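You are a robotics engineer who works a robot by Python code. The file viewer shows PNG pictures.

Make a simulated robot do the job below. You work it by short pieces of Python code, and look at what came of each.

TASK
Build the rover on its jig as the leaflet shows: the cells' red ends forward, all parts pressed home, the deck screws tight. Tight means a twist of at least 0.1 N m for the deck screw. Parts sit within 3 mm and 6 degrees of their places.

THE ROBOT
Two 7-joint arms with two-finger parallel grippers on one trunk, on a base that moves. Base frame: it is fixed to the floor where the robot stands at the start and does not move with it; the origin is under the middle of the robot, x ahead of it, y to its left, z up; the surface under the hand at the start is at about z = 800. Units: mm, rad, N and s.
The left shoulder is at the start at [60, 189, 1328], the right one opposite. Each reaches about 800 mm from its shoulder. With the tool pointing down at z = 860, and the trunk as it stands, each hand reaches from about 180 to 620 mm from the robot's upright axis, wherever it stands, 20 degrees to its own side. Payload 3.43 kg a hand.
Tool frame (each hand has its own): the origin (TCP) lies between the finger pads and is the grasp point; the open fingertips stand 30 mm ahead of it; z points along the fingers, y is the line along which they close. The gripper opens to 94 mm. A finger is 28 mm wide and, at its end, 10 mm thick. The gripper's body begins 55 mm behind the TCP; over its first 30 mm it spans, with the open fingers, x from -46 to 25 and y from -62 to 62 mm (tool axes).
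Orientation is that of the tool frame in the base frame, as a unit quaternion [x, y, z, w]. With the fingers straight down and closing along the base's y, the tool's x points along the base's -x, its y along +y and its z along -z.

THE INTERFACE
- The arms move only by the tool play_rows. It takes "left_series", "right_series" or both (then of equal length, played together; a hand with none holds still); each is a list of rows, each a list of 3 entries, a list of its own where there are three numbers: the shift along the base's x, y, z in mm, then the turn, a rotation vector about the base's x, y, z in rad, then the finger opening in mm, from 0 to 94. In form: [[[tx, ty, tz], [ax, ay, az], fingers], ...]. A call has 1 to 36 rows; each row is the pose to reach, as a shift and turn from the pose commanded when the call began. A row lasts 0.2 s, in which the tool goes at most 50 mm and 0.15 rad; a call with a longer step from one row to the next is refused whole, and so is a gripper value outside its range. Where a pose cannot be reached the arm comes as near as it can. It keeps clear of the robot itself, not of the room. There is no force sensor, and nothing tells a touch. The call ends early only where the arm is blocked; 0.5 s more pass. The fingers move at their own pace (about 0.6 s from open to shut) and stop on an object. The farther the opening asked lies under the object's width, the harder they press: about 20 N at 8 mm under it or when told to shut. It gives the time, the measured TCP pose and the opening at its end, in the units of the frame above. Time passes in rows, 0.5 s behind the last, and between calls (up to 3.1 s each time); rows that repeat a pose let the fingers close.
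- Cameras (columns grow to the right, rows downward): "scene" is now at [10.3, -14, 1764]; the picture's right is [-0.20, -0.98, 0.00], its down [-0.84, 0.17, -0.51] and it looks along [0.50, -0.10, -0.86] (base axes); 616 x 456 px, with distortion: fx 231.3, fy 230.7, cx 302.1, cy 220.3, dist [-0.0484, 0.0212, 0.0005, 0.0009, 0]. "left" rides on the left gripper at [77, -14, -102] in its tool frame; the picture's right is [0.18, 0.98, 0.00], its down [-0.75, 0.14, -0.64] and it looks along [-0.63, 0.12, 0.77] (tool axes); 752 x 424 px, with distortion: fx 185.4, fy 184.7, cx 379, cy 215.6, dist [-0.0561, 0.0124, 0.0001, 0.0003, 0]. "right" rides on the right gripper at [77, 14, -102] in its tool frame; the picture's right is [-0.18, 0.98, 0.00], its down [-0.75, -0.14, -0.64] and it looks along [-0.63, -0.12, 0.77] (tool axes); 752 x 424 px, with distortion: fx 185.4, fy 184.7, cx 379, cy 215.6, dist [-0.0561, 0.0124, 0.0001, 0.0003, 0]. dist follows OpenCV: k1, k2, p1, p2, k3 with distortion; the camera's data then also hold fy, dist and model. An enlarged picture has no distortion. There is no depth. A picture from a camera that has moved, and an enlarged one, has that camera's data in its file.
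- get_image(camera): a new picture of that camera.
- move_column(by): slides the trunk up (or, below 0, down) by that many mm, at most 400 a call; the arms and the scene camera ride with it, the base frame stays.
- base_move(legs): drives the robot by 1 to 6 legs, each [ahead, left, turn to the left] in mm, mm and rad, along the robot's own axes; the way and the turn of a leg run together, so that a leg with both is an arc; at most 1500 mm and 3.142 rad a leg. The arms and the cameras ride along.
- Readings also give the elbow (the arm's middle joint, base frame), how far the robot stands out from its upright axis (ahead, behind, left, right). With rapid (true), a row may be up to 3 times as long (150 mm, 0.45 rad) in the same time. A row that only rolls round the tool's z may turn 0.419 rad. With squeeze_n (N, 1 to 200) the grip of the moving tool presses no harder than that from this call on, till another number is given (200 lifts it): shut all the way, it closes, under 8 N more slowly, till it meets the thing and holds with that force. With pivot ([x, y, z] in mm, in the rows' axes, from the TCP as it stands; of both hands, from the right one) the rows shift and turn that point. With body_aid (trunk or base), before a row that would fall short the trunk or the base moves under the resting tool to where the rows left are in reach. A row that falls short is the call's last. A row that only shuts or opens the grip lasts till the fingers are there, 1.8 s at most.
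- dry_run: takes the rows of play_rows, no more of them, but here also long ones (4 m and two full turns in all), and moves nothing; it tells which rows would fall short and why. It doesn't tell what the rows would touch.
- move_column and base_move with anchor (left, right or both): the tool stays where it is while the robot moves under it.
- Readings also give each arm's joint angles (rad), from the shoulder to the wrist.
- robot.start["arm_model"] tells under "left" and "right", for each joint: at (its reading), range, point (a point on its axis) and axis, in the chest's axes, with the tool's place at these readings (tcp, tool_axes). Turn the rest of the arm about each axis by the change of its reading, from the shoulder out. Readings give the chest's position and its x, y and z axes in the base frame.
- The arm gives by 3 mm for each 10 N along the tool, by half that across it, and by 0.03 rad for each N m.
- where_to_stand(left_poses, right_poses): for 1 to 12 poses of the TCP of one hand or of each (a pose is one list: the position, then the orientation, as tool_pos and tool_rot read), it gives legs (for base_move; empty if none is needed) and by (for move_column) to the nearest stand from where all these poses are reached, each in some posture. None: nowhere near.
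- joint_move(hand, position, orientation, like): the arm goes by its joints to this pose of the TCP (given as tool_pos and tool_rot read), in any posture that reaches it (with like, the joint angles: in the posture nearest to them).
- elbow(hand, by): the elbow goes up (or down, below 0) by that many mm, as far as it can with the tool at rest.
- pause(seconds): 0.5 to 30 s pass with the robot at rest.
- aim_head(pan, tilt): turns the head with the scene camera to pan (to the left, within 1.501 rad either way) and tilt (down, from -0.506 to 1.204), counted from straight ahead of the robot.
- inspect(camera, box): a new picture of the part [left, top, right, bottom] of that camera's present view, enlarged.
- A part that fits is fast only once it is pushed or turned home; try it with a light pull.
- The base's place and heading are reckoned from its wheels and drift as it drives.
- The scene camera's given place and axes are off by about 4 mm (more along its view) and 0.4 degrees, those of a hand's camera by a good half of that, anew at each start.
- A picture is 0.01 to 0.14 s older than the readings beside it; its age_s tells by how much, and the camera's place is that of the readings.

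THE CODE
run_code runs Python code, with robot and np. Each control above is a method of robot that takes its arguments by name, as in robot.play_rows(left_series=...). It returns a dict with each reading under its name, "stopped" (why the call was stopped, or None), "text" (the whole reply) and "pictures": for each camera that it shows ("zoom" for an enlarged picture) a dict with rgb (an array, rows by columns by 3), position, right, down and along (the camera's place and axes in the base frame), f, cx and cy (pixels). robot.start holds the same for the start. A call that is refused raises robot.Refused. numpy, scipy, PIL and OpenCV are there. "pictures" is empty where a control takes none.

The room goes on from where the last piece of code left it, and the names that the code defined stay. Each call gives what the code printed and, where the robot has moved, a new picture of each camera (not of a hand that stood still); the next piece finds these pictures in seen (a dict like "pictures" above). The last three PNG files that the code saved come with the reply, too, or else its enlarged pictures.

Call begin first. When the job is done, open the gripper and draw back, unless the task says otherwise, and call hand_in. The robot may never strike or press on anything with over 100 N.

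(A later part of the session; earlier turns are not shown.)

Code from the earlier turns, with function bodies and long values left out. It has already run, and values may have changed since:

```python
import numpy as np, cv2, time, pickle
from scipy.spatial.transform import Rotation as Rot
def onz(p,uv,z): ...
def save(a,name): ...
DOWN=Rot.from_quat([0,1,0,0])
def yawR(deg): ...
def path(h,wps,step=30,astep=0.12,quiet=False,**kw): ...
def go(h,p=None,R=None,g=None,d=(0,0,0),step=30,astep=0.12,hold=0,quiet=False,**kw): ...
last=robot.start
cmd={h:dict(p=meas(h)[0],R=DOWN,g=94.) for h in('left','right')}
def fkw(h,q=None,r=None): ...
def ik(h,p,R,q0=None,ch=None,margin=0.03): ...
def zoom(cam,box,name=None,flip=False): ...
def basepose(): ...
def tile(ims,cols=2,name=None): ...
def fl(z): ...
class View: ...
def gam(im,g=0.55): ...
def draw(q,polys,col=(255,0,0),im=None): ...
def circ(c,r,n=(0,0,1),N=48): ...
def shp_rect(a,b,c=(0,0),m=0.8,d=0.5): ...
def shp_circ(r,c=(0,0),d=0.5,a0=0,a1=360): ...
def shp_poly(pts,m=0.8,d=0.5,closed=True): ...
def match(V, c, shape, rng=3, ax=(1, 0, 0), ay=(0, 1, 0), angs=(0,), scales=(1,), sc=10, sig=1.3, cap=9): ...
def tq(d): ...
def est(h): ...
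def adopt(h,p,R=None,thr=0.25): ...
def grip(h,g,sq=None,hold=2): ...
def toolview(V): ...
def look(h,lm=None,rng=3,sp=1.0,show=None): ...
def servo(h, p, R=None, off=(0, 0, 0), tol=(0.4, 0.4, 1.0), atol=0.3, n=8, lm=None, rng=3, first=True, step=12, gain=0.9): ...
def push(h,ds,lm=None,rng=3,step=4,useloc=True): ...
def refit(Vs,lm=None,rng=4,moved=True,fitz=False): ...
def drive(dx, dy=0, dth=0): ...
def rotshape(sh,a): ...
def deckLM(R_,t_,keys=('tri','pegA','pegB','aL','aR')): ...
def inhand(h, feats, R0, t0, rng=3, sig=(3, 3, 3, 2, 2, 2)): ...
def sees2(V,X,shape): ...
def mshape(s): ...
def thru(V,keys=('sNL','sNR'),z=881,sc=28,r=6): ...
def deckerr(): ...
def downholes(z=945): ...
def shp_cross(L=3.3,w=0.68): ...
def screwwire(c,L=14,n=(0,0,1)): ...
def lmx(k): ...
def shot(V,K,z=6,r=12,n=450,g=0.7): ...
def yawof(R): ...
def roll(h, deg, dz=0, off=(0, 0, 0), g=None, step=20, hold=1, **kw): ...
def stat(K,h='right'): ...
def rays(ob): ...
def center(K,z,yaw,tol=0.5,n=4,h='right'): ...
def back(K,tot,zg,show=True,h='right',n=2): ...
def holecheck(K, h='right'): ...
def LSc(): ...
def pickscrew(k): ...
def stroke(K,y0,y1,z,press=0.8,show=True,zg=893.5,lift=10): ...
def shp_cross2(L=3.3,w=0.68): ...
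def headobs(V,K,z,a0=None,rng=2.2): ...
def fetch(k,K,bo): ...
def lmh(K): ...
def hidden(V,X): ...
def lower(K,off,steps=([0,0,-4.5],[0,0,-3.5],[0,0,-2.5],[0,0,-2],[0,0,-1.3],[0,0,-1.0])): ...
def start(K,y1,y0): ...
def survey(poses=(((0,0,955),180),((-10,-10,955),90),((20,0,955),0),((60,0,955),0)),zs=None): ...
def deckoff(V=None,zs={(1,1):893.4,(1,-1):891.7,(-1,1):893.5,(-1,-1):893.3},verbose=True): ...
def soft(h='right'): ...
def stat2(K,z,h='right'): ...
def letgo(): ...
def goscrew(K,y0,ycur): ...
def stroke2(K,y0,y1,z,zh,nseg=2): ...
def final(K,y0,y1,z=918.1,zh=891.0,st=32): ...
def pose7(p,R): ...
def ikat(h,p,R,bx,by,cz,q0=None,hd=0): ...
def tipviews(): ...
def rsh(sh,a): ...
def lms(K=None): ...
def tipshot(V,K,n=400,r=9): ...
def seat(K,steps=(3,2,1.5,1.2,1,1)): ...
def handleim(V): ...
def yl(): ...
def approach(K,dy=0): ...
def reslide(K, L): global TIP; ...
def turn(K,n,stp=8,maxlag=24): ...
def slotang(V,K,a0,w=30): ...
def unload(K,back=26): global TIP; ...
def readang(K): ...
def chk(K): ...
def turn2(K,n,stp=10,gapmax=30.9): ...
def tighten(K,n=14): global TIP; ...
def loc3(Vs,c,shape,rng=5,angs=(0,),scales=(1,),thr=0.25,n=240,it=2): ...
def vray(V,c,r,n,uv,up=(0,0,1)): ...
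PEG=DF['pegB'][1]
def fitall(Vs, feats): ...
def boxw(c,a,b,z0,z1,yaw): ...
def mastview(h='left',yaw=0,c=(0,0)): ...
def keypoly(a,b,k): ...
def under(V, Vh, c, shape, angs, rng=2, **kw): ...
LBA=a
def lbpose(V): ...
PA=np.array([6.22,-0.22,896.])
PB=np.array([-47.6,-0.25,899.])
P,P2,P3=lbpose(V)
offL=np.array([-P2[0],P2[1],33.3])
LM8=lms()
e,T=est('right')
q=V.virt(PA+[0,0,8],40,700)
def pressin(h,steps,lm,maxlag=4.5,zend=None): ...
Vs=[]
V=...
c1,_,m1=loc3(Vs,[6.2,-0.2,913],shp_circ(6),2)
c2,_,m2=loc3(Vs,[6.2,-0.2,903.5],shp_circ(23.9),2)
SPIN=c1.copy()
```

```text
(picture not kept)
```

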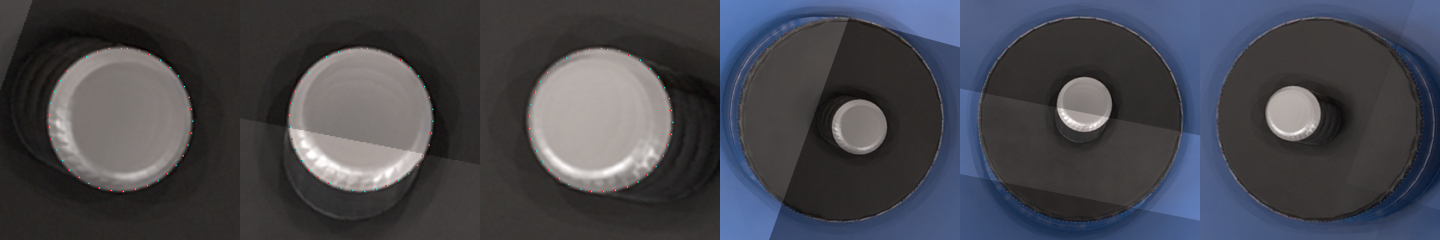

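```python
LM9=dict(LM8); LM9['spin']=(SPIN,shp_circ(6),0.5)
e,T=est('left'); adopt('left',e,T)
path('left',[dict(p=[-70,100,1060],R=yawR(7)),dict(p=PB+[0,0,80])],free=False,step=25)
def mastpose(V):
    V.cover([V.p+V.R.apply([0,0,s]) for s in (-5,25,50)],6,80); U=toolview(V)
    P,a,s_,sc,im=match(U,[0,0,8.5],PEG,3,angs=np.arange(-12,4,0.5))
    sh=np.r_[shp_poly([(-10,-8),(-10,8)],closed=False)]
    P2,a2,s_,sc2,im2=match(U,[0,0,-51],sh,2,angs=np.arange(-12,4,0.5))
    print('peg',P,a,round(sc,2),'bottom edge',P2,a2,round(sc2,2))
    q=U.virt([0,0,-22],32,700); return U,P,a,draw(q,boxw(P,20,20,-51,0.5,a),im=gam(q,0.8))
V=look('left',LM9); print(V.msg); U,P,a,im=mastpose(V); save(im,'a.png'); print(last['left_joint angles'])
```

```text
left meas [-49.6    0.81 977.96] err [-2.    1.06 -1.04] roterr(deg) [ 0.12  0.11 -0.12] gap 21.3 stopped None t 2395.8
loc {'tri': 0.69, 'pegB': 0.28, 'aL': 0.5, 'S1-1': 0.56, 'S-11': 0.55, 'S-1-1': 0.55, 'spin': 0.14} E [-0.98 -0.07 -0.01 -0.11 -0.02  0.12] res [0.12 0.08 0.26 0.19 0.15 0.06] tcp [-49.36   0.47 977.24] rot [0.14 0.06 6.78]
peg [0.12 0.11 8.5 ] -7.0 0.46 bottom edge [  0.8   2.  -51. ] -6.0 0.14
[-0.663, 0.463, 0.651, 1.672, -0.005, 0.356, 0.756]
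at 2396 s; pictures: scene, left, n.png, a.png
```

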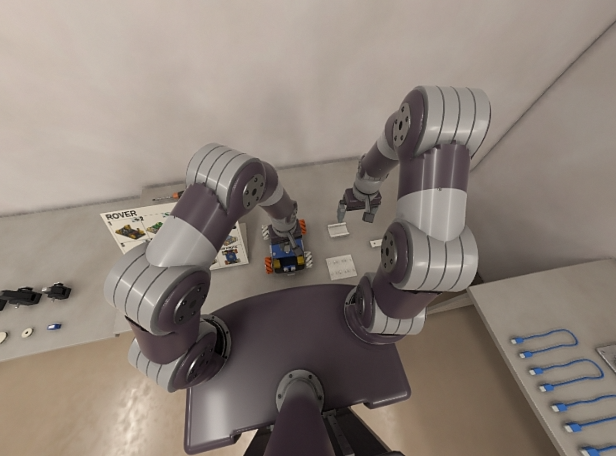

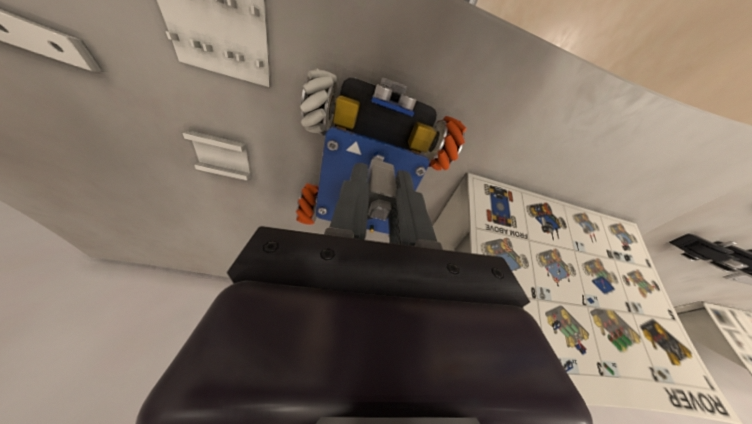

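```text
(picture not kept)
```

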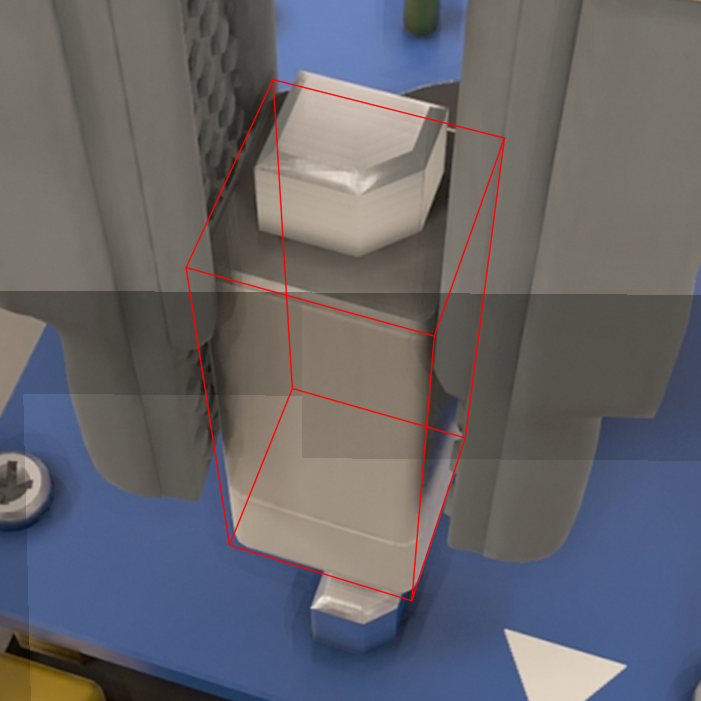

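```python
LMm={k:v for k,v in LM9.items() if k not in ('pegB','spin','aL','aR')}
e,T=est('left'); adopt('left',e,T)
V=servo('left',PB+[0,0,2.5],yawR(7),off=(-0.2,0.1,51),lm=LMm,tol=(0.35,0.35,1),atol=0.35)
V=pressin('left',(3.5,2.5,2.5,2.5,2,2,1.5,1.5,1.5),LMm)
U,P,a,im=mastpose(V); save(im,'a.png')
```

```text
servo 5 err [0.32 0.29 0.82] rot [-0.1  -0.26  0.2 ] tcp [-47.71   0.   953.32] loc {'tri': 0.67, 'S1-1': 0.51, 'S-11': 0.57, 'S-1-1': 0.56} gap 21.3
  cmd [-47.71   0.   949.82] at [-47.65  -0.42 950.59] lag 0.8 side [ 0.06 -0.42 -0.  ] rot [-0.01 -0.04  0.01] gap 21.3
  cmd [-47.71   0.   947.32] at [-46.75  -0.18 947.98] lag 0.7 side [ 0.95 -0.18 -0.  ] rot [-0.02  0.04 -0.04] gap 21.3
  cmd [-47.71   0.   944.82] at [-47.19  -0.04 944.91] lag 0.1 side [ 0.52 -0.04 -0.  ] rot [-0.06  0.15 -0.01] gap 21.3
  cmd [-47.71   0.   942.32] at [-47.35  -0.65 941.98] lag -0.3 side [ 0.35 -0.66 -0.  ] rot [ 0.13 -0.02  0.04] gap 21.3
  cmd [-47.71   0.   940.32] at [-47.04  -0.69 939.87] lag -0.4 side [ 0.67 -0.69 -0.  ] rot [0.22 0.23 0.06] gap 21.3
  cmd [-47.71   0.   938.32] at [-47.24  -0.36 938.46] lag 0.1 side [ 0.46 -0.37 -0.  ] rot [0.   0.05 0.05] gap 21.3
  cmd [-47.71   0.   936.82] at [-47.37  -0.56 937.56] lag 0.7 side [ 0.34 -0.57 -0.  ] rot [ 0.08 -0.03 -0.02] gap 21.3
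  cmd [-47.71   0.   935.32] at [-47.14  -0.02 937.75] lag 2.4 side [ 0.56 -0.02 -0.  ] rot [-0.08  0.41 -0.09] gap 21.3
  cmd [-47.71   0.   933.82] at [-47.14  -0.05 937.74] lag 3.9 side [ 0.56 -0.05 -0.  ] rot [-0.05  0.39 -0.09] gap 21.3
peg [0.18 0.11 8.5 ] -7.0 0.5 bottom edge [  0.6    1.89 -51.  ] -7.5 0.61
at 2412 s; pictures: scene, left, n.png, a.png
```

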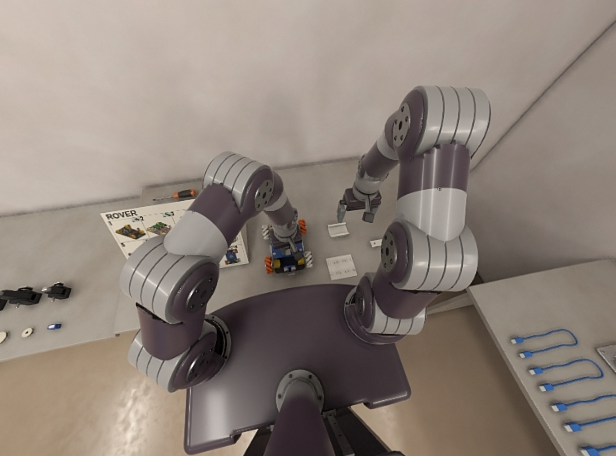

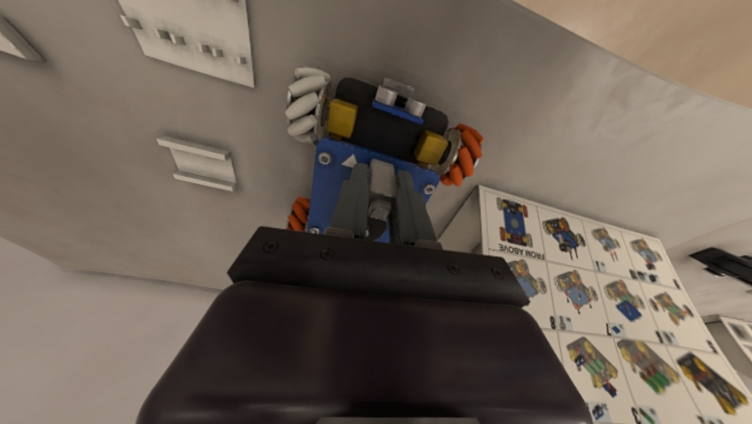

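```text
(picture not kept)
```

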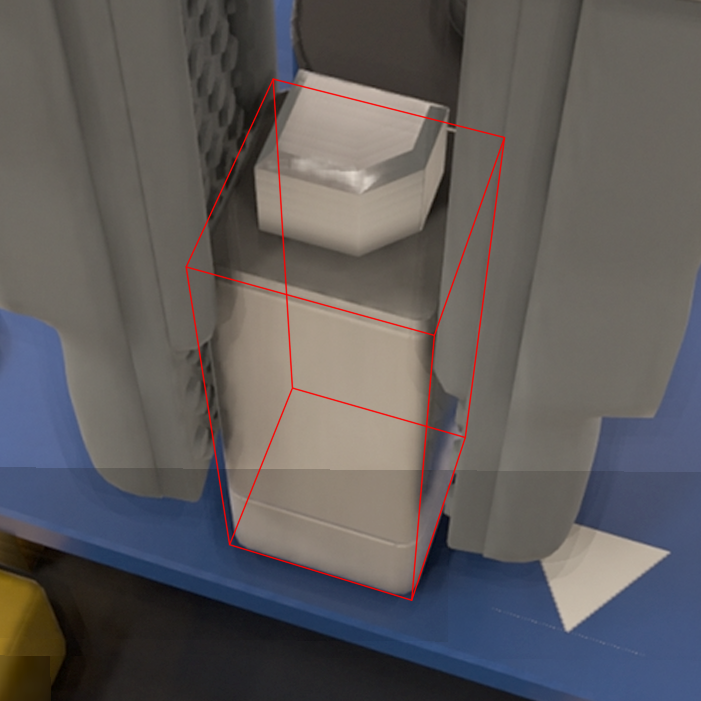

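```python
V=pressin('left',(1.2,),LMm)
go('left',d=[0.3,0,4.4],quiet=True,free=False,check=False,step=2); grip('left',45)
go('left',d=[0,0,62],quiet=True,free=False,step=15)
Vs=[]
for p,yw in [((-47,0,1000),7),((29.4,14,995),0),((-30,10,1000),-70),((-30,-10,1000),70)]:
    go('left',p=p,R=yawR(yw),g=90,free=False,quiet=True); V=View('left'); V.cover([v[0] for v in LM9.values()]+[[-47.6,0,945],[-47.6,0,890]],6,80); Vs.append(V)
LM9.pop('pegB'); refit(Vs,lm=LM9,rng=4)
c3,_,m3=loc3(Vs,[-47.6,-0.2,946.2],PEG,2.5,angs=np.arange(-3,3.1,0.5))
MP=c3.copy()
ims=[]
for V in (Vs[0],Vs[2],Vs[3]):
    q=V.virt([-47.6,0,915],32,480); ims.append(draw(q,boxw(PB,20,20,886.9,938.4,0),im=gam(q,0.8)))
tile(ims+[gam(Vs[1].plane(MP,[0,-1,0],[1,0,0],12,12,20,1),0.8)],4,'a.png')
```

```text
cmd [-47.71   0.   932.62] at [-47.15  -0.06 937.74] lag 5.1 side [ 0.56 -0.06 -0.  ] rot [-0.04  0.38 -0.08] gap 21.3
left gap 44.4
refit yaw -0.57 t [ 1.3 -0.2  0. ] res [0.11 0.25 0.26 0.27 0.09 0.14 0.23 0.08 0.1  0.26 0.27 0.24 0.1  0.13 0.23 0.07 0.16 0.36 0.15 0.16 0.1  0.23 0.15 0.16 0.36 0.16 0.11 0.1  0.13 0.15] [['tri', 'aL', 'aR', 'S1-1', 'S-11', 'S-1-1', 'S11', 'spin'], ['tri', 'aL', 'aR', 'S1-1', 'S-11', 'S-1-1', 'S11', 'spin'], ['aL', 'aR', 'S1-1', 'S-11', 'S-1-1', 'S11', 'spin'], ['tri', 'aR', 'S1-1', 'S-11', 'S-1-1', 'S11', 'spin']]
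[-47.66  -0.36 948.88] [(-0.5, 1.0, 0.44), (-0.5, 1.0, 0.43), (0.0, 1.0, 0.46), (0.5, 1.0, 0.38)] [0.62, 0.72, 0.36, 0.32]
at 2427 s; pictures: scene, left, n.png, a.png
```

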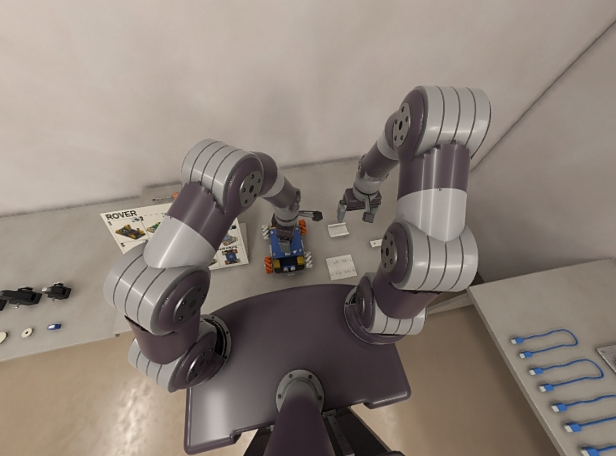

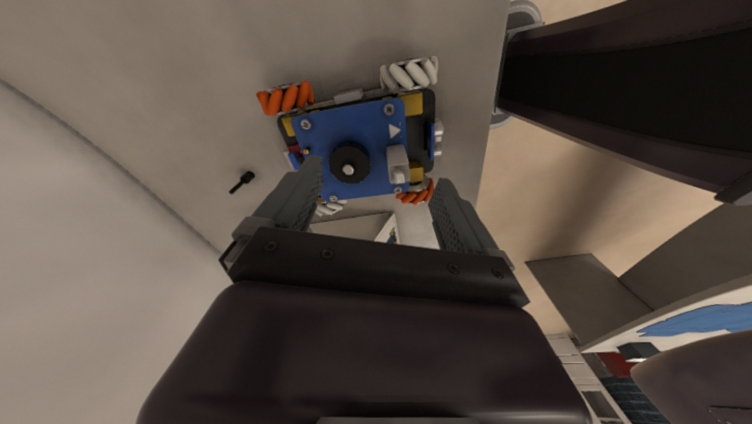

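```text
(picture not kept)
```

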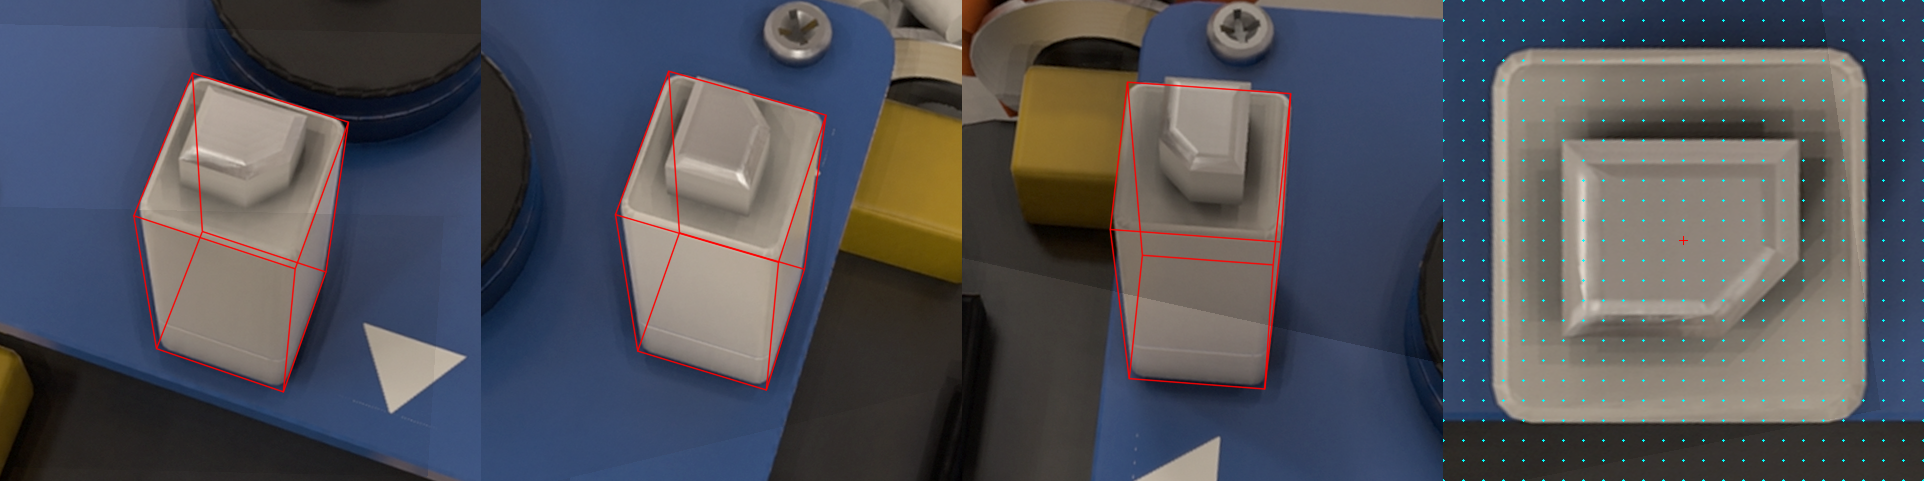

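```python
MPEG=shp_poly(keypoly(10,12,4))
c3,_,m3=loc3(Vs,[-47.6,-0.2,946.5],MPEG,2.0,angs=np.arange(-2,2.1,0.5)); MP=c3.copy()
LM9['mpeg']=(MP,MPEG,0.35)
path('left',[dict(p=[-60,60,1080],R=yawR(20)),dict(p=[-120,230,1185],R=DOWN)],free=False)
e,T=est('right'); adopt('right',e,T); go('right',p=[-50,-280,1150],R=DOWN,free=False)
print(basepose()); drive(210,285,0)
print(ik('right',[358,338,832],DOWN),fkw('right',ik('right',[358,338,832],DOWN)[0])[2][3])
path('left',[dict(p=[200,560,1160],R=DOWN),dict(p=[275,590,1120]),dict(p=[295,600,940])],free=False)
VC=[View('left')]; VC[0].area(812,(250,320),(560,630),6,20)
save(gam(VC[0].top(812,(230,330),(550,650),8,10),0.7),'a.png')
```

```text
[-47.43  -0.31 947.39] [(-0.5, 1.0, 0.51), (-0.5, 1.0, 0.54), (0.0, 1.0, 0.45), (-0.5, 1.0, 0.42)] [0.48, 0.18, 0.36, 0.12]
left meas [-120.55  232.43 1184.56] err [-0.55  2.43 -0.44] roterr(deg) [ 0.02  0.23 -0.06] gap 89.8 stopped None t 2430.9
right meas [ -47.28 -280.58 1149.56] err [ 2.72 -0.58 -0.44] roterr(deg) [ 0.01  0.11 -0.29] gap 89.6 stopped None t 2432.8
(array([-394.55,   15.35]), np.float64(0.04173281467764639))
drive None (array([-190.48,  305.94]), np.float64(0.04273281467764639)) [  82.23  521.02 1183.16] [ 156.89    8.36 1150.36]
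(array([-0.38,  1.54,  0.07,  0.78,  0.  ,  0.76,  0.43]), np.float64(0.0021389109436989375), np.float64(1.0399870410543347e-05)) [ 166.06  250.53 1209.79]
left meas [298.36 598.13 941.06] err [ 3.36 -1.87  1.06] roterr(deg) [ 0.    0.   -0.06] gap 89.8 stopped None t 2439.8
at 2440 s; pictures: scene, right, left, n.png, a.png
```

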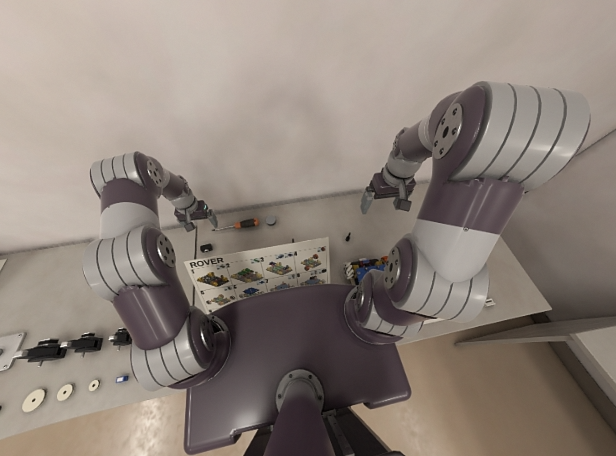

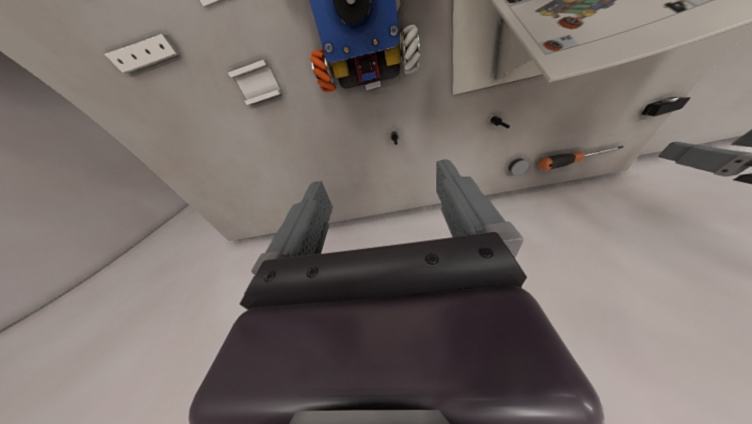

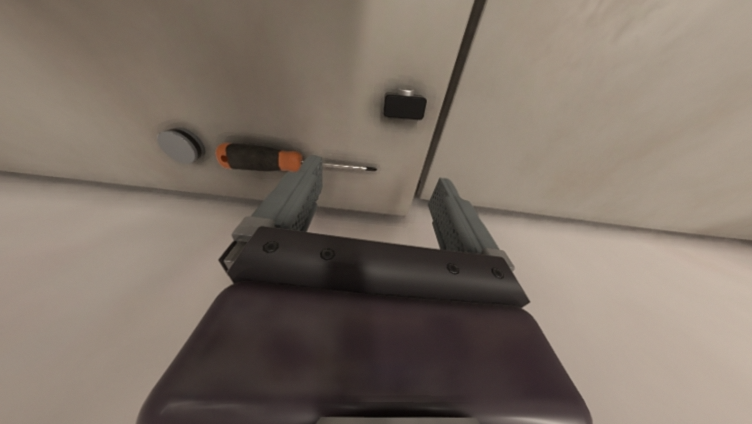

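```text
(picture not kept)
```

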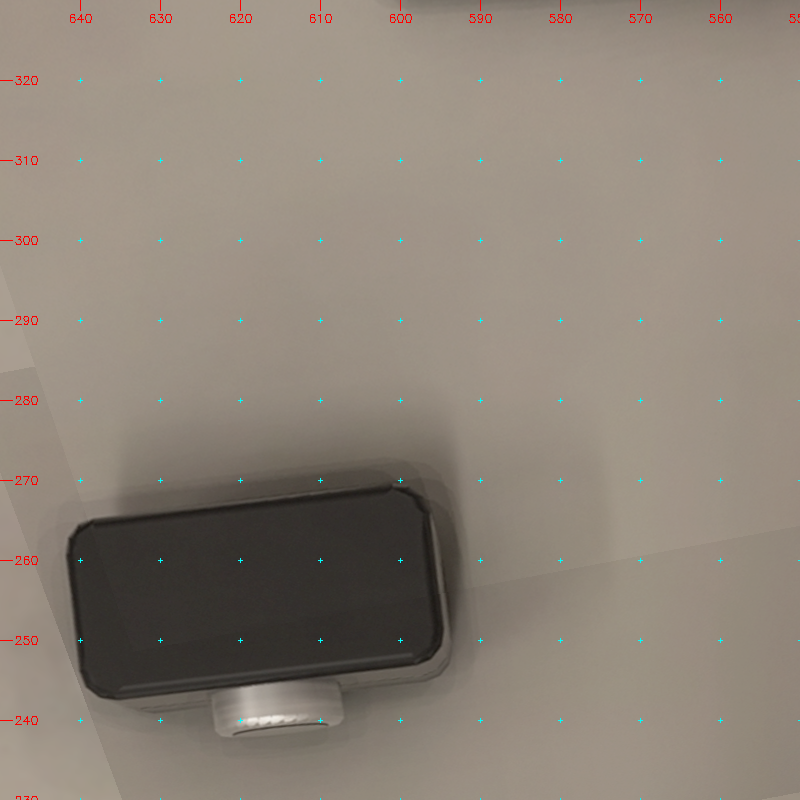

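```python
for p,yw in [((258,625,900),0),((262,615,905),-60),((262,615,905),70)]:
    go('left',p=p,R=yawR(yw),free=False,quiet=True); V=View('left'); V.cover([[255+dx,617+dy,815] for dx in (-10,10) for dy in (-18,18)],6,70); VC.append(V)
def rrect(a,b,r,d=0.5):
    o=[shp_rect(a,b,m=r,d=d)]
    for sx,sy,a0 in [(1,1,0),(-1,1,90),(-1,-1,180),(1,-1,270)]: o.append(shp_circ(r,(sx*(a/2-r),sy*(b/2-r)),a0=a0,a1=a0+90)[::2])
    return np.vstack(o)
c,inf,m=loc3(VC,[253.5,616,825],rrect(21,42,3.5),5,angs=np.arange(3,9.1,0.5),scales=(0.96,1,1.04),n=400)
tile(m+[gam(V.virt([253,616,815],32,400),0.6) for V in VC],4,'a.png')
```

```text
[254.57 616.52 821.99] [(6.5, 1.04, 0.46), (7.0, 1.04, 0.49), (7.0, 1.04, 0.46), (6.5, 1.04, 0.48)] [0.17, 0.4, 0.68, 0.31]
at 2449 s; pictures: scene, left, n.png, a.png
```

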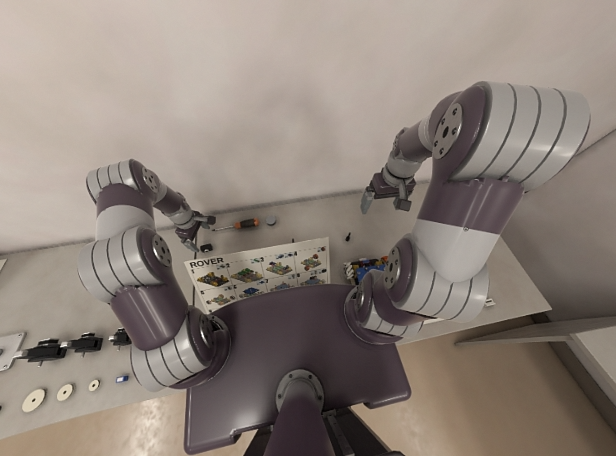

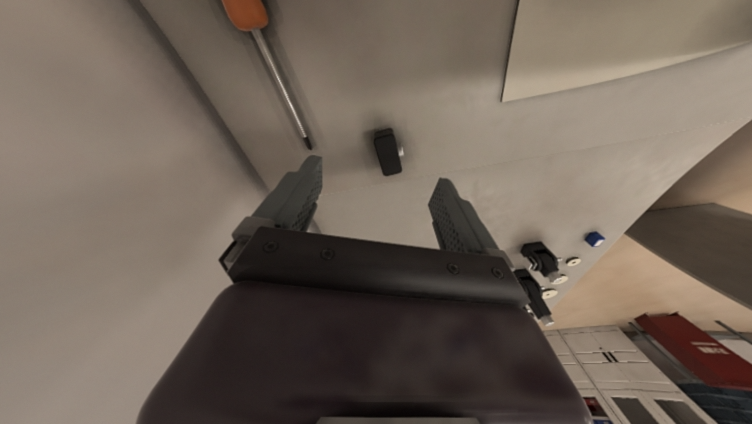

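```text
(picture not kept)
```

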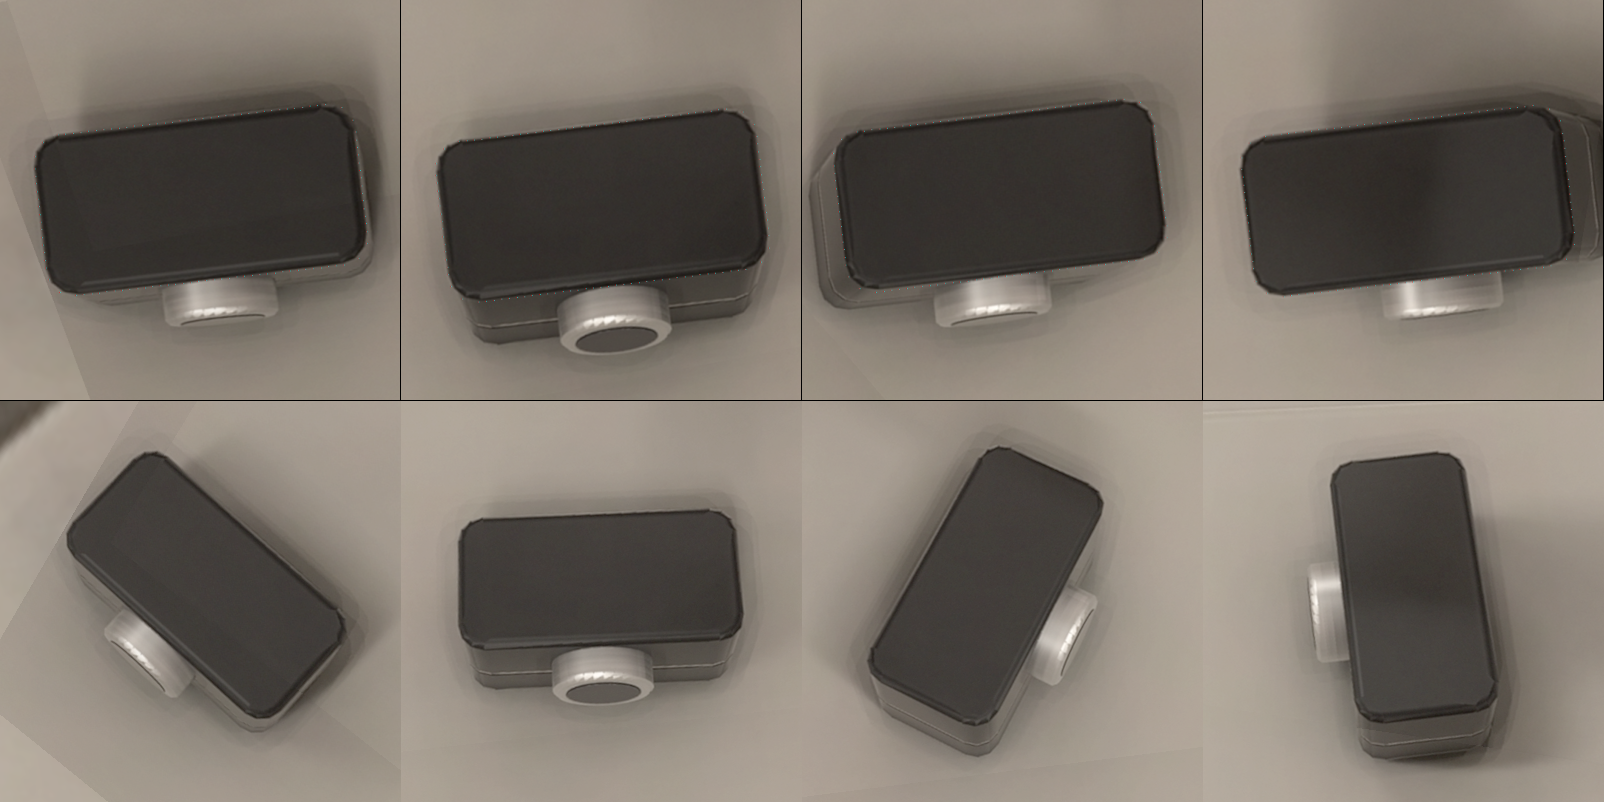

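```python
CS=rrect(22,44,3.6)
F=fitall(VC,dict(cam=(c,CS,np.arange(5.5,8.1,0.25),0.3)))
CY_=6.7; CC=F['cam']; LF={'cam':(CC,rsh(CS,CY_),0.3)}
go('left',p=[CC[0],CC[1],880],R=yawR(CY_),g=66,free=False,quiet=True)
V=servo('left',[CC[0],CC[1],865],yawR(CY_),lm=LF,tol=(0.8,0.8,1.5),atol=0.4,n=3)
V=servo('left',[CC[0],CC[1],833.5],yawR(CY_),lm=LF,tol=(0.4,0.3,0.8),atol=0.3,n=7,step=10); zg=V.p[2]
print(soft('left'))
go('left',d=[0,0,10],step=4,quiet=True,free=False); go('left',d=[15,-10,90],step=20,quiet=True,free=False)
def campose(V,zt):
    V.cover([V.p+V.R.apply([x,y,20]) for x in (-8,15) for y in (-14,14)],6,70); U=toolview(V)
    P,a,s_,sc,im=match(U,[0,0,zt],CS,2.5,angs=np.arange(-6,6.1,0.25),scales=(0.99,1,1.01)); print('top',P,a,s_,round(sc,2))
    q=U.virt([0,0,-20],35,700); return P,a,draw(q,boxw(P,22,44,zt-23,zt,a),im=gam(q,0.6))
ZT=CC[2]-zg; V=View('left'); P,a,im=campose(V,ZT); save(im,'a.png')
```

```text
cam [254.54 616.51 821.99] [(6.5, 0.44), (6.8, 0.5), (6.8, 0.45), (6.5, 0.48)]
res max 0.034494494142842586
servo 1 err [-0.74 -0.11  0.74] rot [ 0.03 -0.17  0.11] tcp [253.79 616.4  865.74] loc {'cam': 0.47} gap 65.4
servo 1 err [ 0.27  0.17 -0.02] rot [ 0.09 -0.17 -0.04] tcp [254.81 616.68 833.48] loc {'cam': 0.42} gap 65.4
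(44.0, 43.5)
top [  1.15   0.64 -11.5 ] 0.25 0.99 0.44
at 2462 s; pictures: scene, left, n.png, a.png
```

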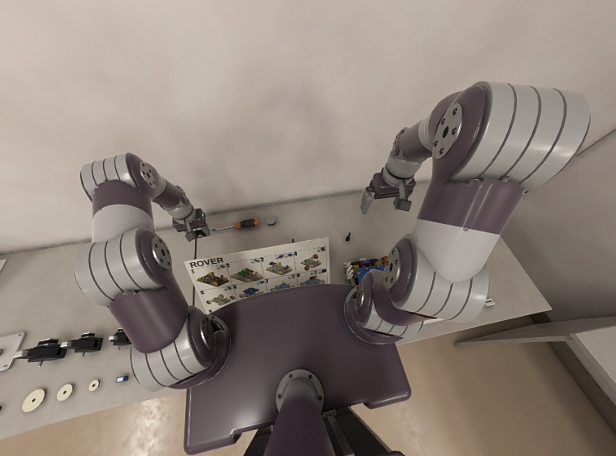

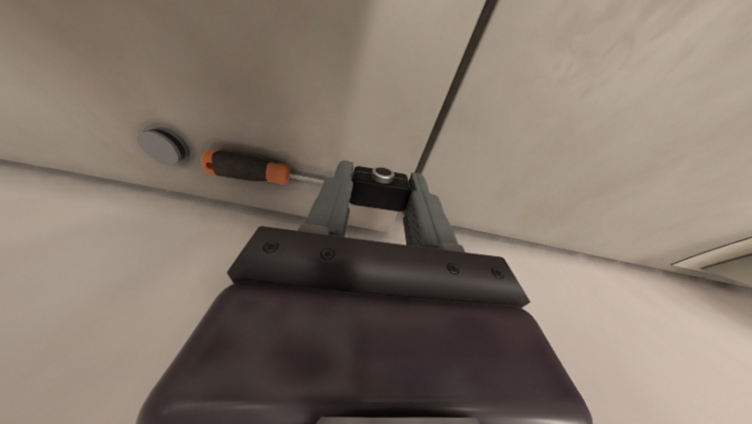

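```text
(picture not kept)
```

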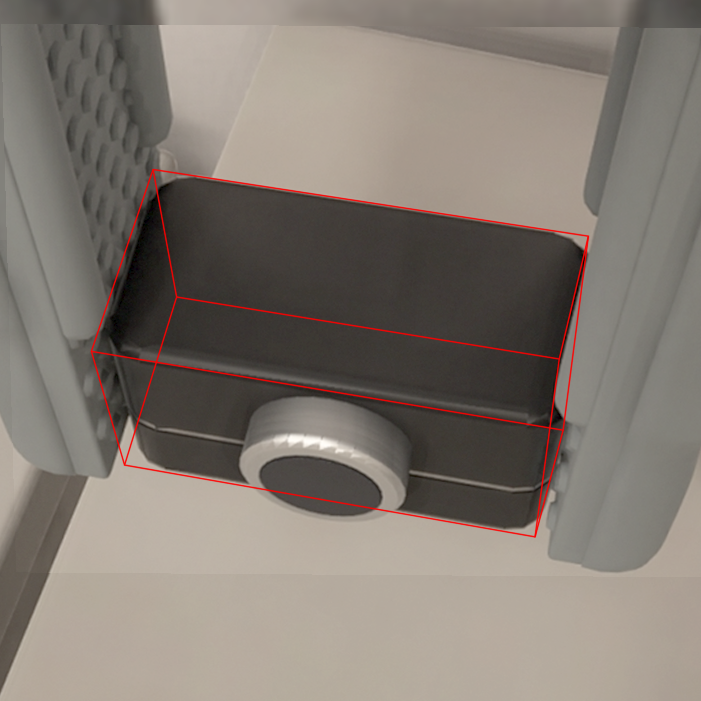

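```python
path('left',[dict(p=[275,590,1120],R=DOWN),dict(p=[200,570,1165]),dict(p=[90,560,1185])],free=False,step=25)
e,T=est('right'); adopt('right',e,T)
path('right',[dict(p=[260,150,1110],R=DOWN),dict(p=[320,300,1000]),dict(p=[335,335,905])],free=False)
print(last['right_joint angles'],fkw('right')[2][3])
VH=[]
for p,yw in [((335,335,905),0),((365,345,895),0),((350,335,895),60)]:
    go('right',p=p,R=yawR(yw),free=False,quiet=True); V=View('right'); V.cover([[355+dx,338+dy,812] for dx in (-15,15) for dy in (-15,15)],6,70); VH.append(V)
tile([gam(V.virt([355,338,812],45,500),0.6) for V in VH]+[gam(VH[1].at([355,338,815],45,5.5,10),0.6)],4,'a.png')
```

```text
left meas [  87.52  558.09 1184.06] err [-2.48 -1.91 -0.94] roterr(deg) [0.14 0.22 0.18] gap 43.5 stopped None t 2466.0
right meas [332.15 337.59 905.26] err [-2.85  2.59  0.26] roterr(deg) [-0.1   0.12 -0.06] gap 89.6 stopped None t 2470.3
[-0.407, 1.124, 0.304, 1.038, -0.003, 0.679, 0.452] [ 153.63  253.31 1300.15]
at 2475 s; pictures: scene, right, left, n.png
```

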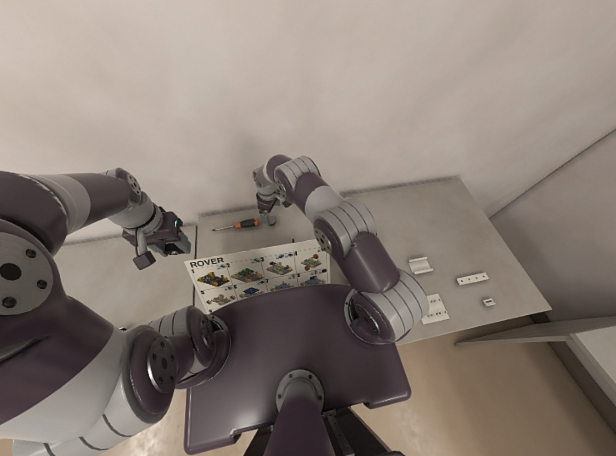

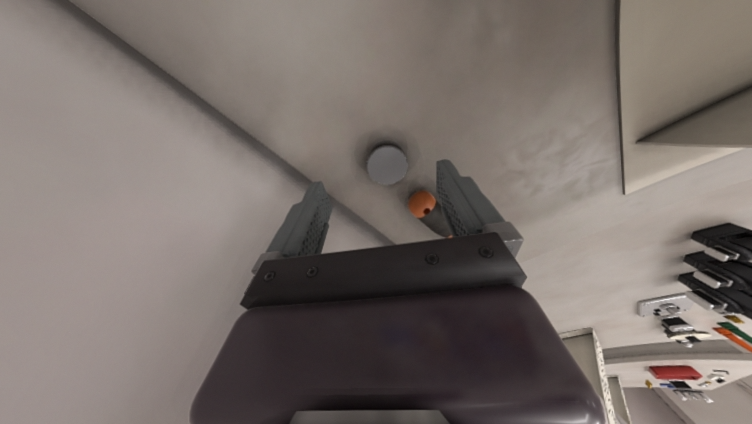

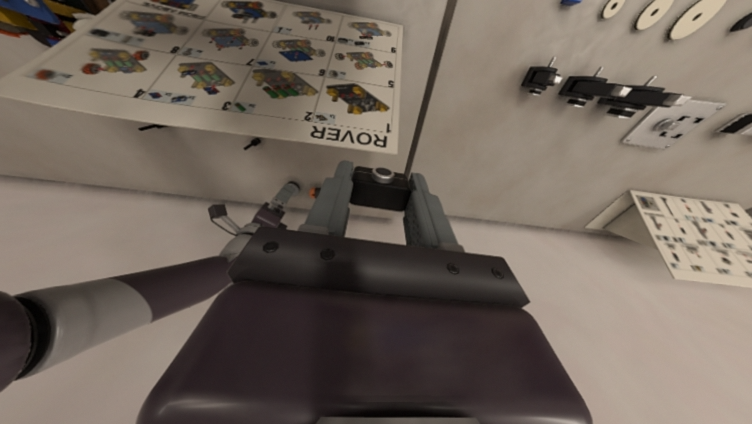

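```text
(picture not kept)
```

```python
tile([gam(V.virt([352,345,812],45,480),0.6) for V in VH]+[gam(VH[1].at([352,345,815],45,5.3,10),0.6)],4,'a.png')
```

```text
at 2475 s; pictures: a.png
```

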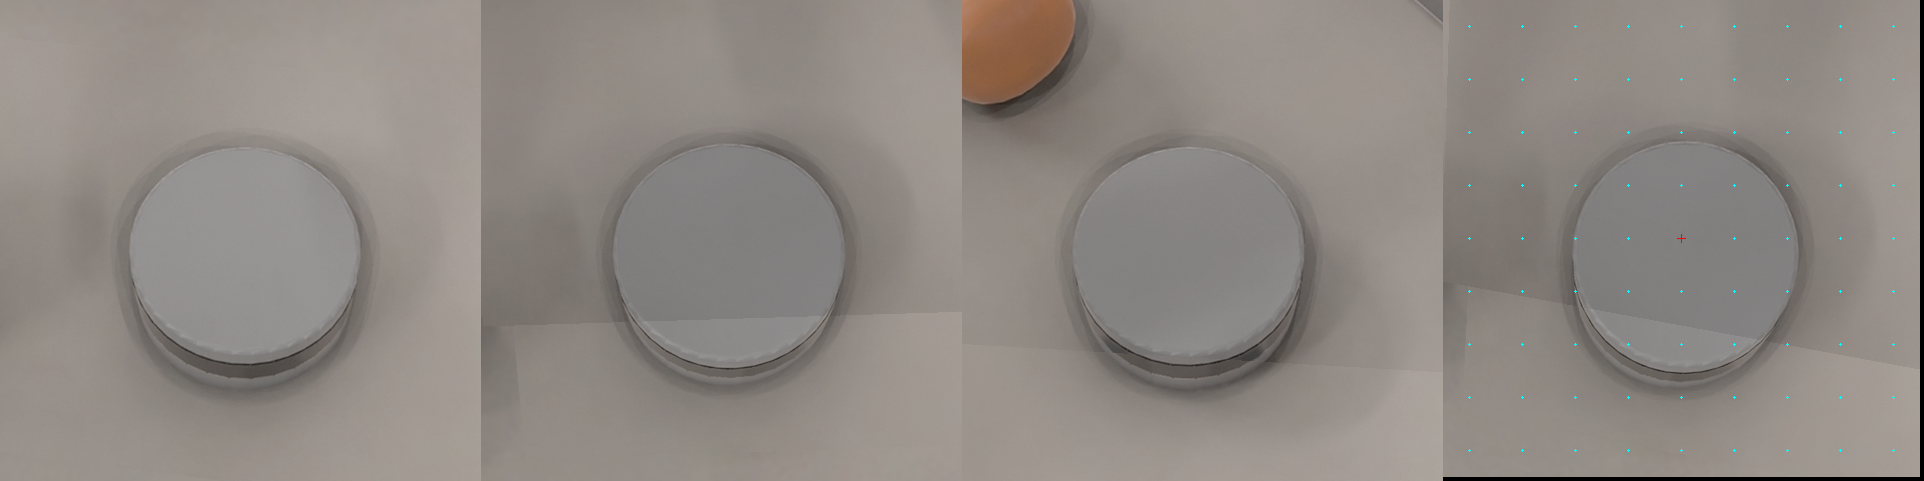

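```python
c,inf,m=loc3(VH,[349,344,816],shp_circ(21),4,scales=(0.97,0.985,1,1.015,1.03),thr=0.15,n=400)
F=fitall(VH,dict(hd=(c,shp_circ(21),(0,),0.15))); HC_=F['hd']; LF={'hd':(HC_,shp_circ(21),0.15)}
go('right',p=[HC_[0],HC_[1],875],R=yawR(70),g=62,free=False,quiet=True)
V=servo('right',[HC_[0],HC_[1],862],yawR(70),lm=LF,tol=(0.8,0.8,1.5),atol=0.4,n=3)
V=servo('right',[HC_[0],HC_[1],832.5],yawR(70),lm=LF,tol=(0.4,0.4,0.7),atol=0.3,n=7,step=10); zg=V.p[2]
V.cover([HC_+[dx,dy,-5] for dx in (-15,15) for dy in (-15,15)],6,70)
q=V.virt(HC_-[0,0,6],35,600); tile([draw(q,[circ(HC_,21),circ([HC_[0],HC_[1],798.7],21)],im=gam(q,0.6))]+m,4,'a.png')
```

```text
[348.55 344.25 815.84] [(0.0, 1.015, 0.32), (0.0, 1.015, 0.31), (0.0, 1.015, 0.29)] [0.26, 0.22, 0.48]
hd [348.58 344.26 816.15] [(0.0, 0.3), (0.0, 0.29), (0.0, 0.27)]
res max 0.027086743131278793
servo 3 err [1.02 0.38 1.71] rot [-0.25  0.05  0.25] tcp [349.6  344.64 863.71] loc {'hd': 0.26} gap 61.6
servo 7 err [ 0.36 -0.91  0.29] rot [ 0.14 -0.12  0.01] tcp [348.94 343.35 832.79] loc {'hd': 0.27} gap 61.6
at 2490 s; pictures: scene, right, n.png
```

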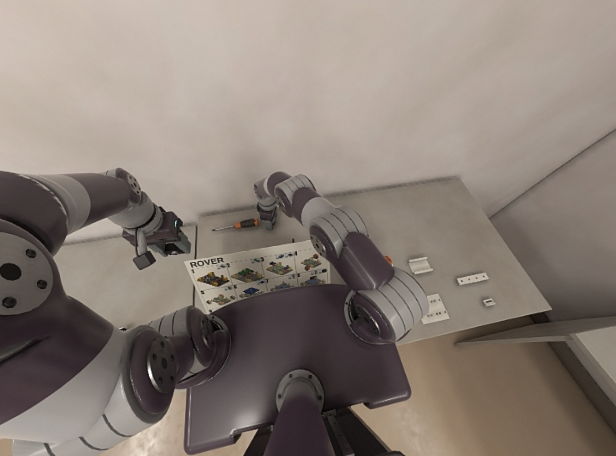

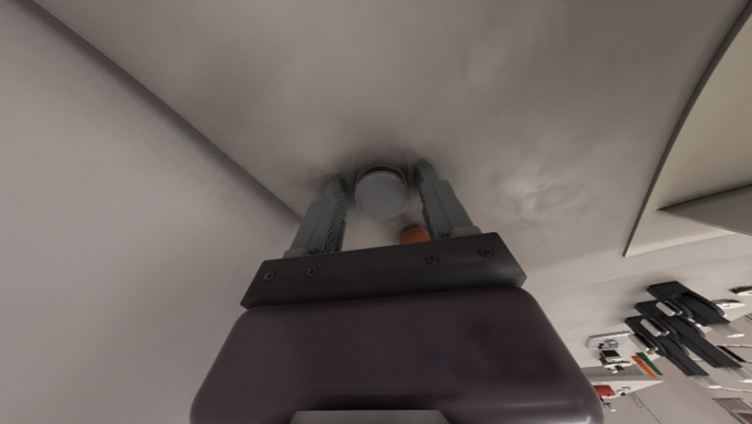

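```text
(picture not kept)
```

```python
print(soft('right'))
go('right',d=[0,0,10],step=4,quiet=True,free=False); go('right',d=[-15,-10,90],step=20,quiet=True,free=False)
ZH=HC_[2]-zg
def headpose(V):
    V.cover([V.p+V.R.apply([x,y,20]) for x in (-10,15) for y in (-12,12)],6,70); U=toolview(V)
    P,a,s_,sc,im=match(U,[0,0,ZH],shp_circ(21.3),2.5,scales=(0.98,0.99,1,1.01,1.02)); print('top',P,s_,round(sc,2))
    q=U.virt([0,0,-22],32,700); return P,draw(q,[circ(P,21.3),circ(P-[0,0,17],21.3)],im=gam(q,0.6))
V=View('right'); P,im=headpose(V); save(im,'a.png')
path('right',[dict(p=[315,290,1020],R=yawR(30)),dict(p=[250,140,1110],R=DOWN),dict(p=[160,20,1130])],free=False,step=25)
drive(-205,-290,0)
```

```text
(41.9, 41.2)
top [  0.31   0.19 -16.64] 0.98 0.27
right meas [ 159.28   16.66 1129.46] err [-0.72 -3.34 -0.54] roterr(deg) [-0.09  0.24 -0.52] gap 0.0 stopped None t 2501.0
drive None (array([-389.6 ,   18.38]), np.float64(0.045732814677646394)) [-116.2   273.64 1184.06] [ -42.81 -269.92 1129.76]
at 2504 s; pictures: scene, right, left, n.png, a.png
```

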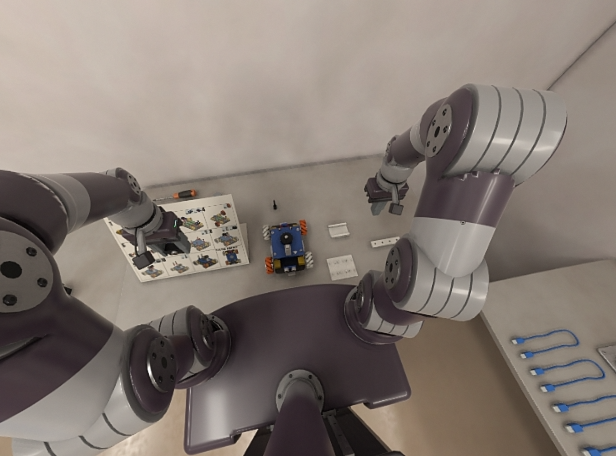

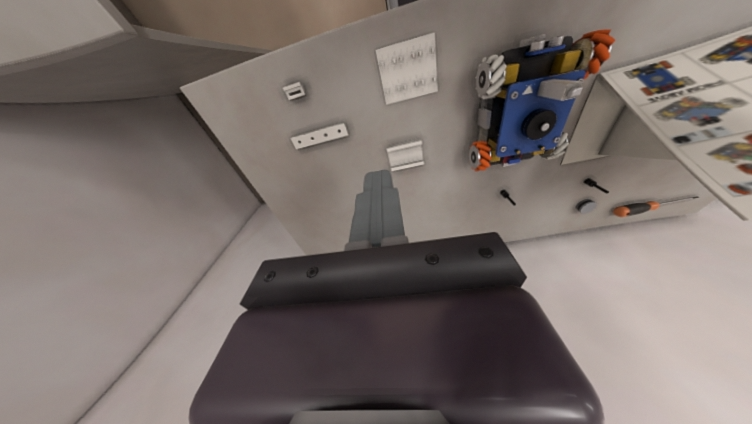

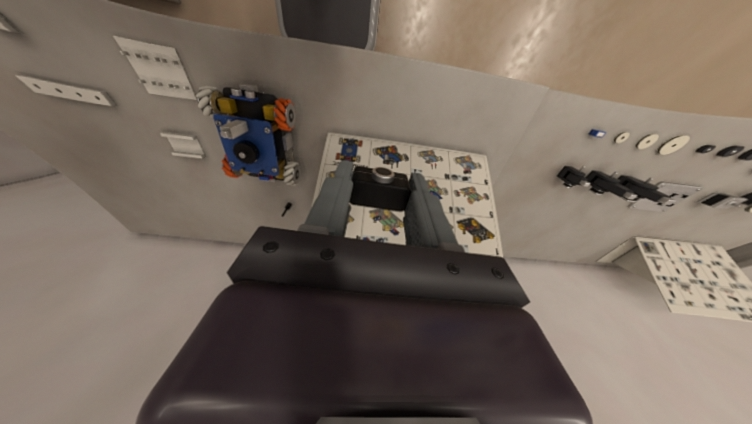

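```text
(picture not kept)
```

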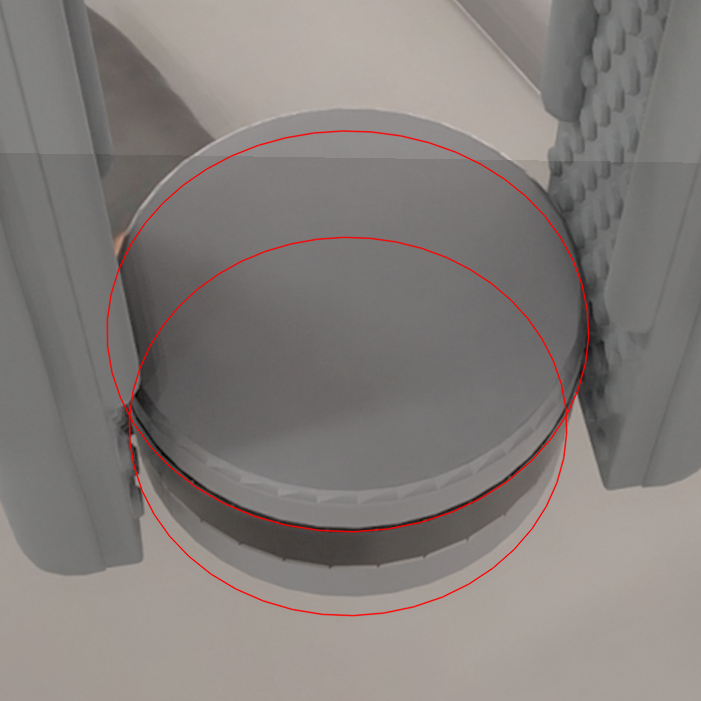

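```python
VR=View('right'); z1=zoom('right',[555,160,645,235]); 
print(onz(VR.full,np.array([585,206.]),810),onz(VR.full,np.array([590,183.]),800),onz(VR.full,np.array([504,194.]),800))
save(gam(fl(z1),0.7),'a.png')
```

```text
[303.88 292.34 810.  ] [226.98 276.22 800.  ] [221.56  39.94 800.  ]
at 2504 s; pictures: scene, n.png, a.png
```

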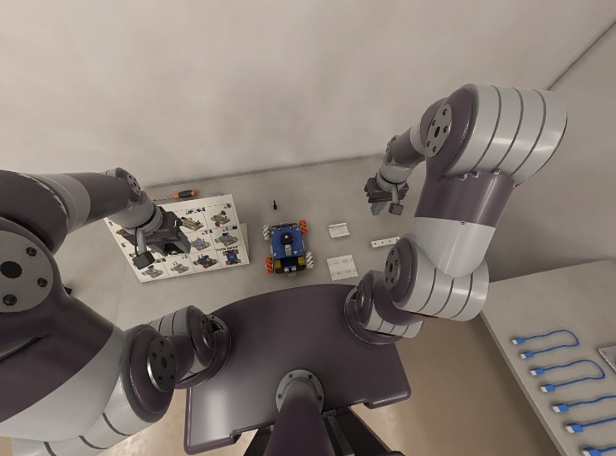

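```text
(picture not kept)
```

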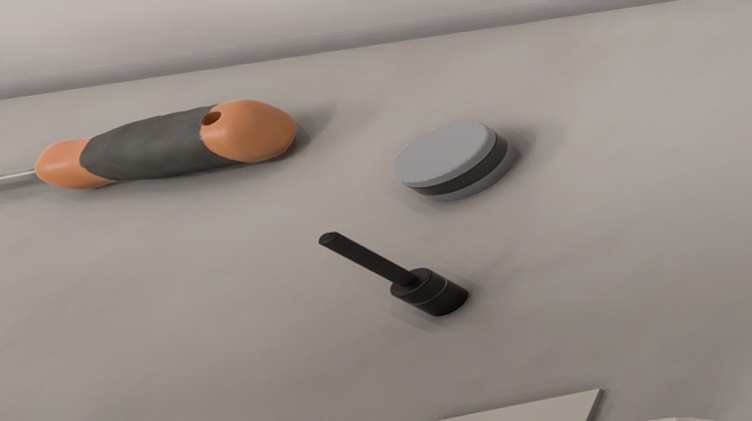

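```python
V=View('left'); P,a,im0=campose(V,ZT)
e,T=est('right'); adopt('right',e,T)
go('right',p=[0,-190,1040],R=Rot.from_euler('x',25,degrees=True)*DOWN,g=90,free=False,quiet=True,astep=0.1)
go('right',p=[15,-125,1010],R=Rot.from_euler('x',45,degrees=True)*DOWN,free=False,astep=0.1)
e,T=est('left'); adopt('left',e,T); RLc=Rot.from_euler('x',-42,degrees=True)*DOWN
path('left',[dict(p=[-60,150,1140],R=Rot.from_euler('x',-15,degrees=True)*DOWN),dict(p=[10,20,1085],R=RLc)],free=False,step=25,astep=0.1)
VR2=View('right'); VL2=View('left'); cm=VL2.p+VL2.R.apply([-1,0,34.5]); VR2.cover([cm+VL2.R.apply([0,y,0]) for y in (-12,12)],6,60)
i2=VR2.plane(cm,VL2.R.apply([0,1,0]),VL2.R.apply([-1,0,0]),30,22,16,0)
P,a,im1=campose(VL2,ZT)
tile([gam(i2,0.45),im1],2,'a.png')
```

```text
top [  1.18   0.63 -11.5 ] 0.5 0.99 0.44
right meas [  15.32 -126.44 1009.16] err [ 0.32 -1.44 -0.84] roterr(deg) [-0.25  0.11 -0.14] gap 90.0 stopped None t 2508.6
left meas [   8.26   22.17 1084.56] err [-1.74  2.17 -0.44] roterr(deg) [0.01 0.08 0.05] gap 43.5 stopped None t 2512.3
top [  0.87   0.19 -11.5 ] 0.0 1.01 0.41
at 2513 s; pictures: scene, right, left, n.png, a.png
```

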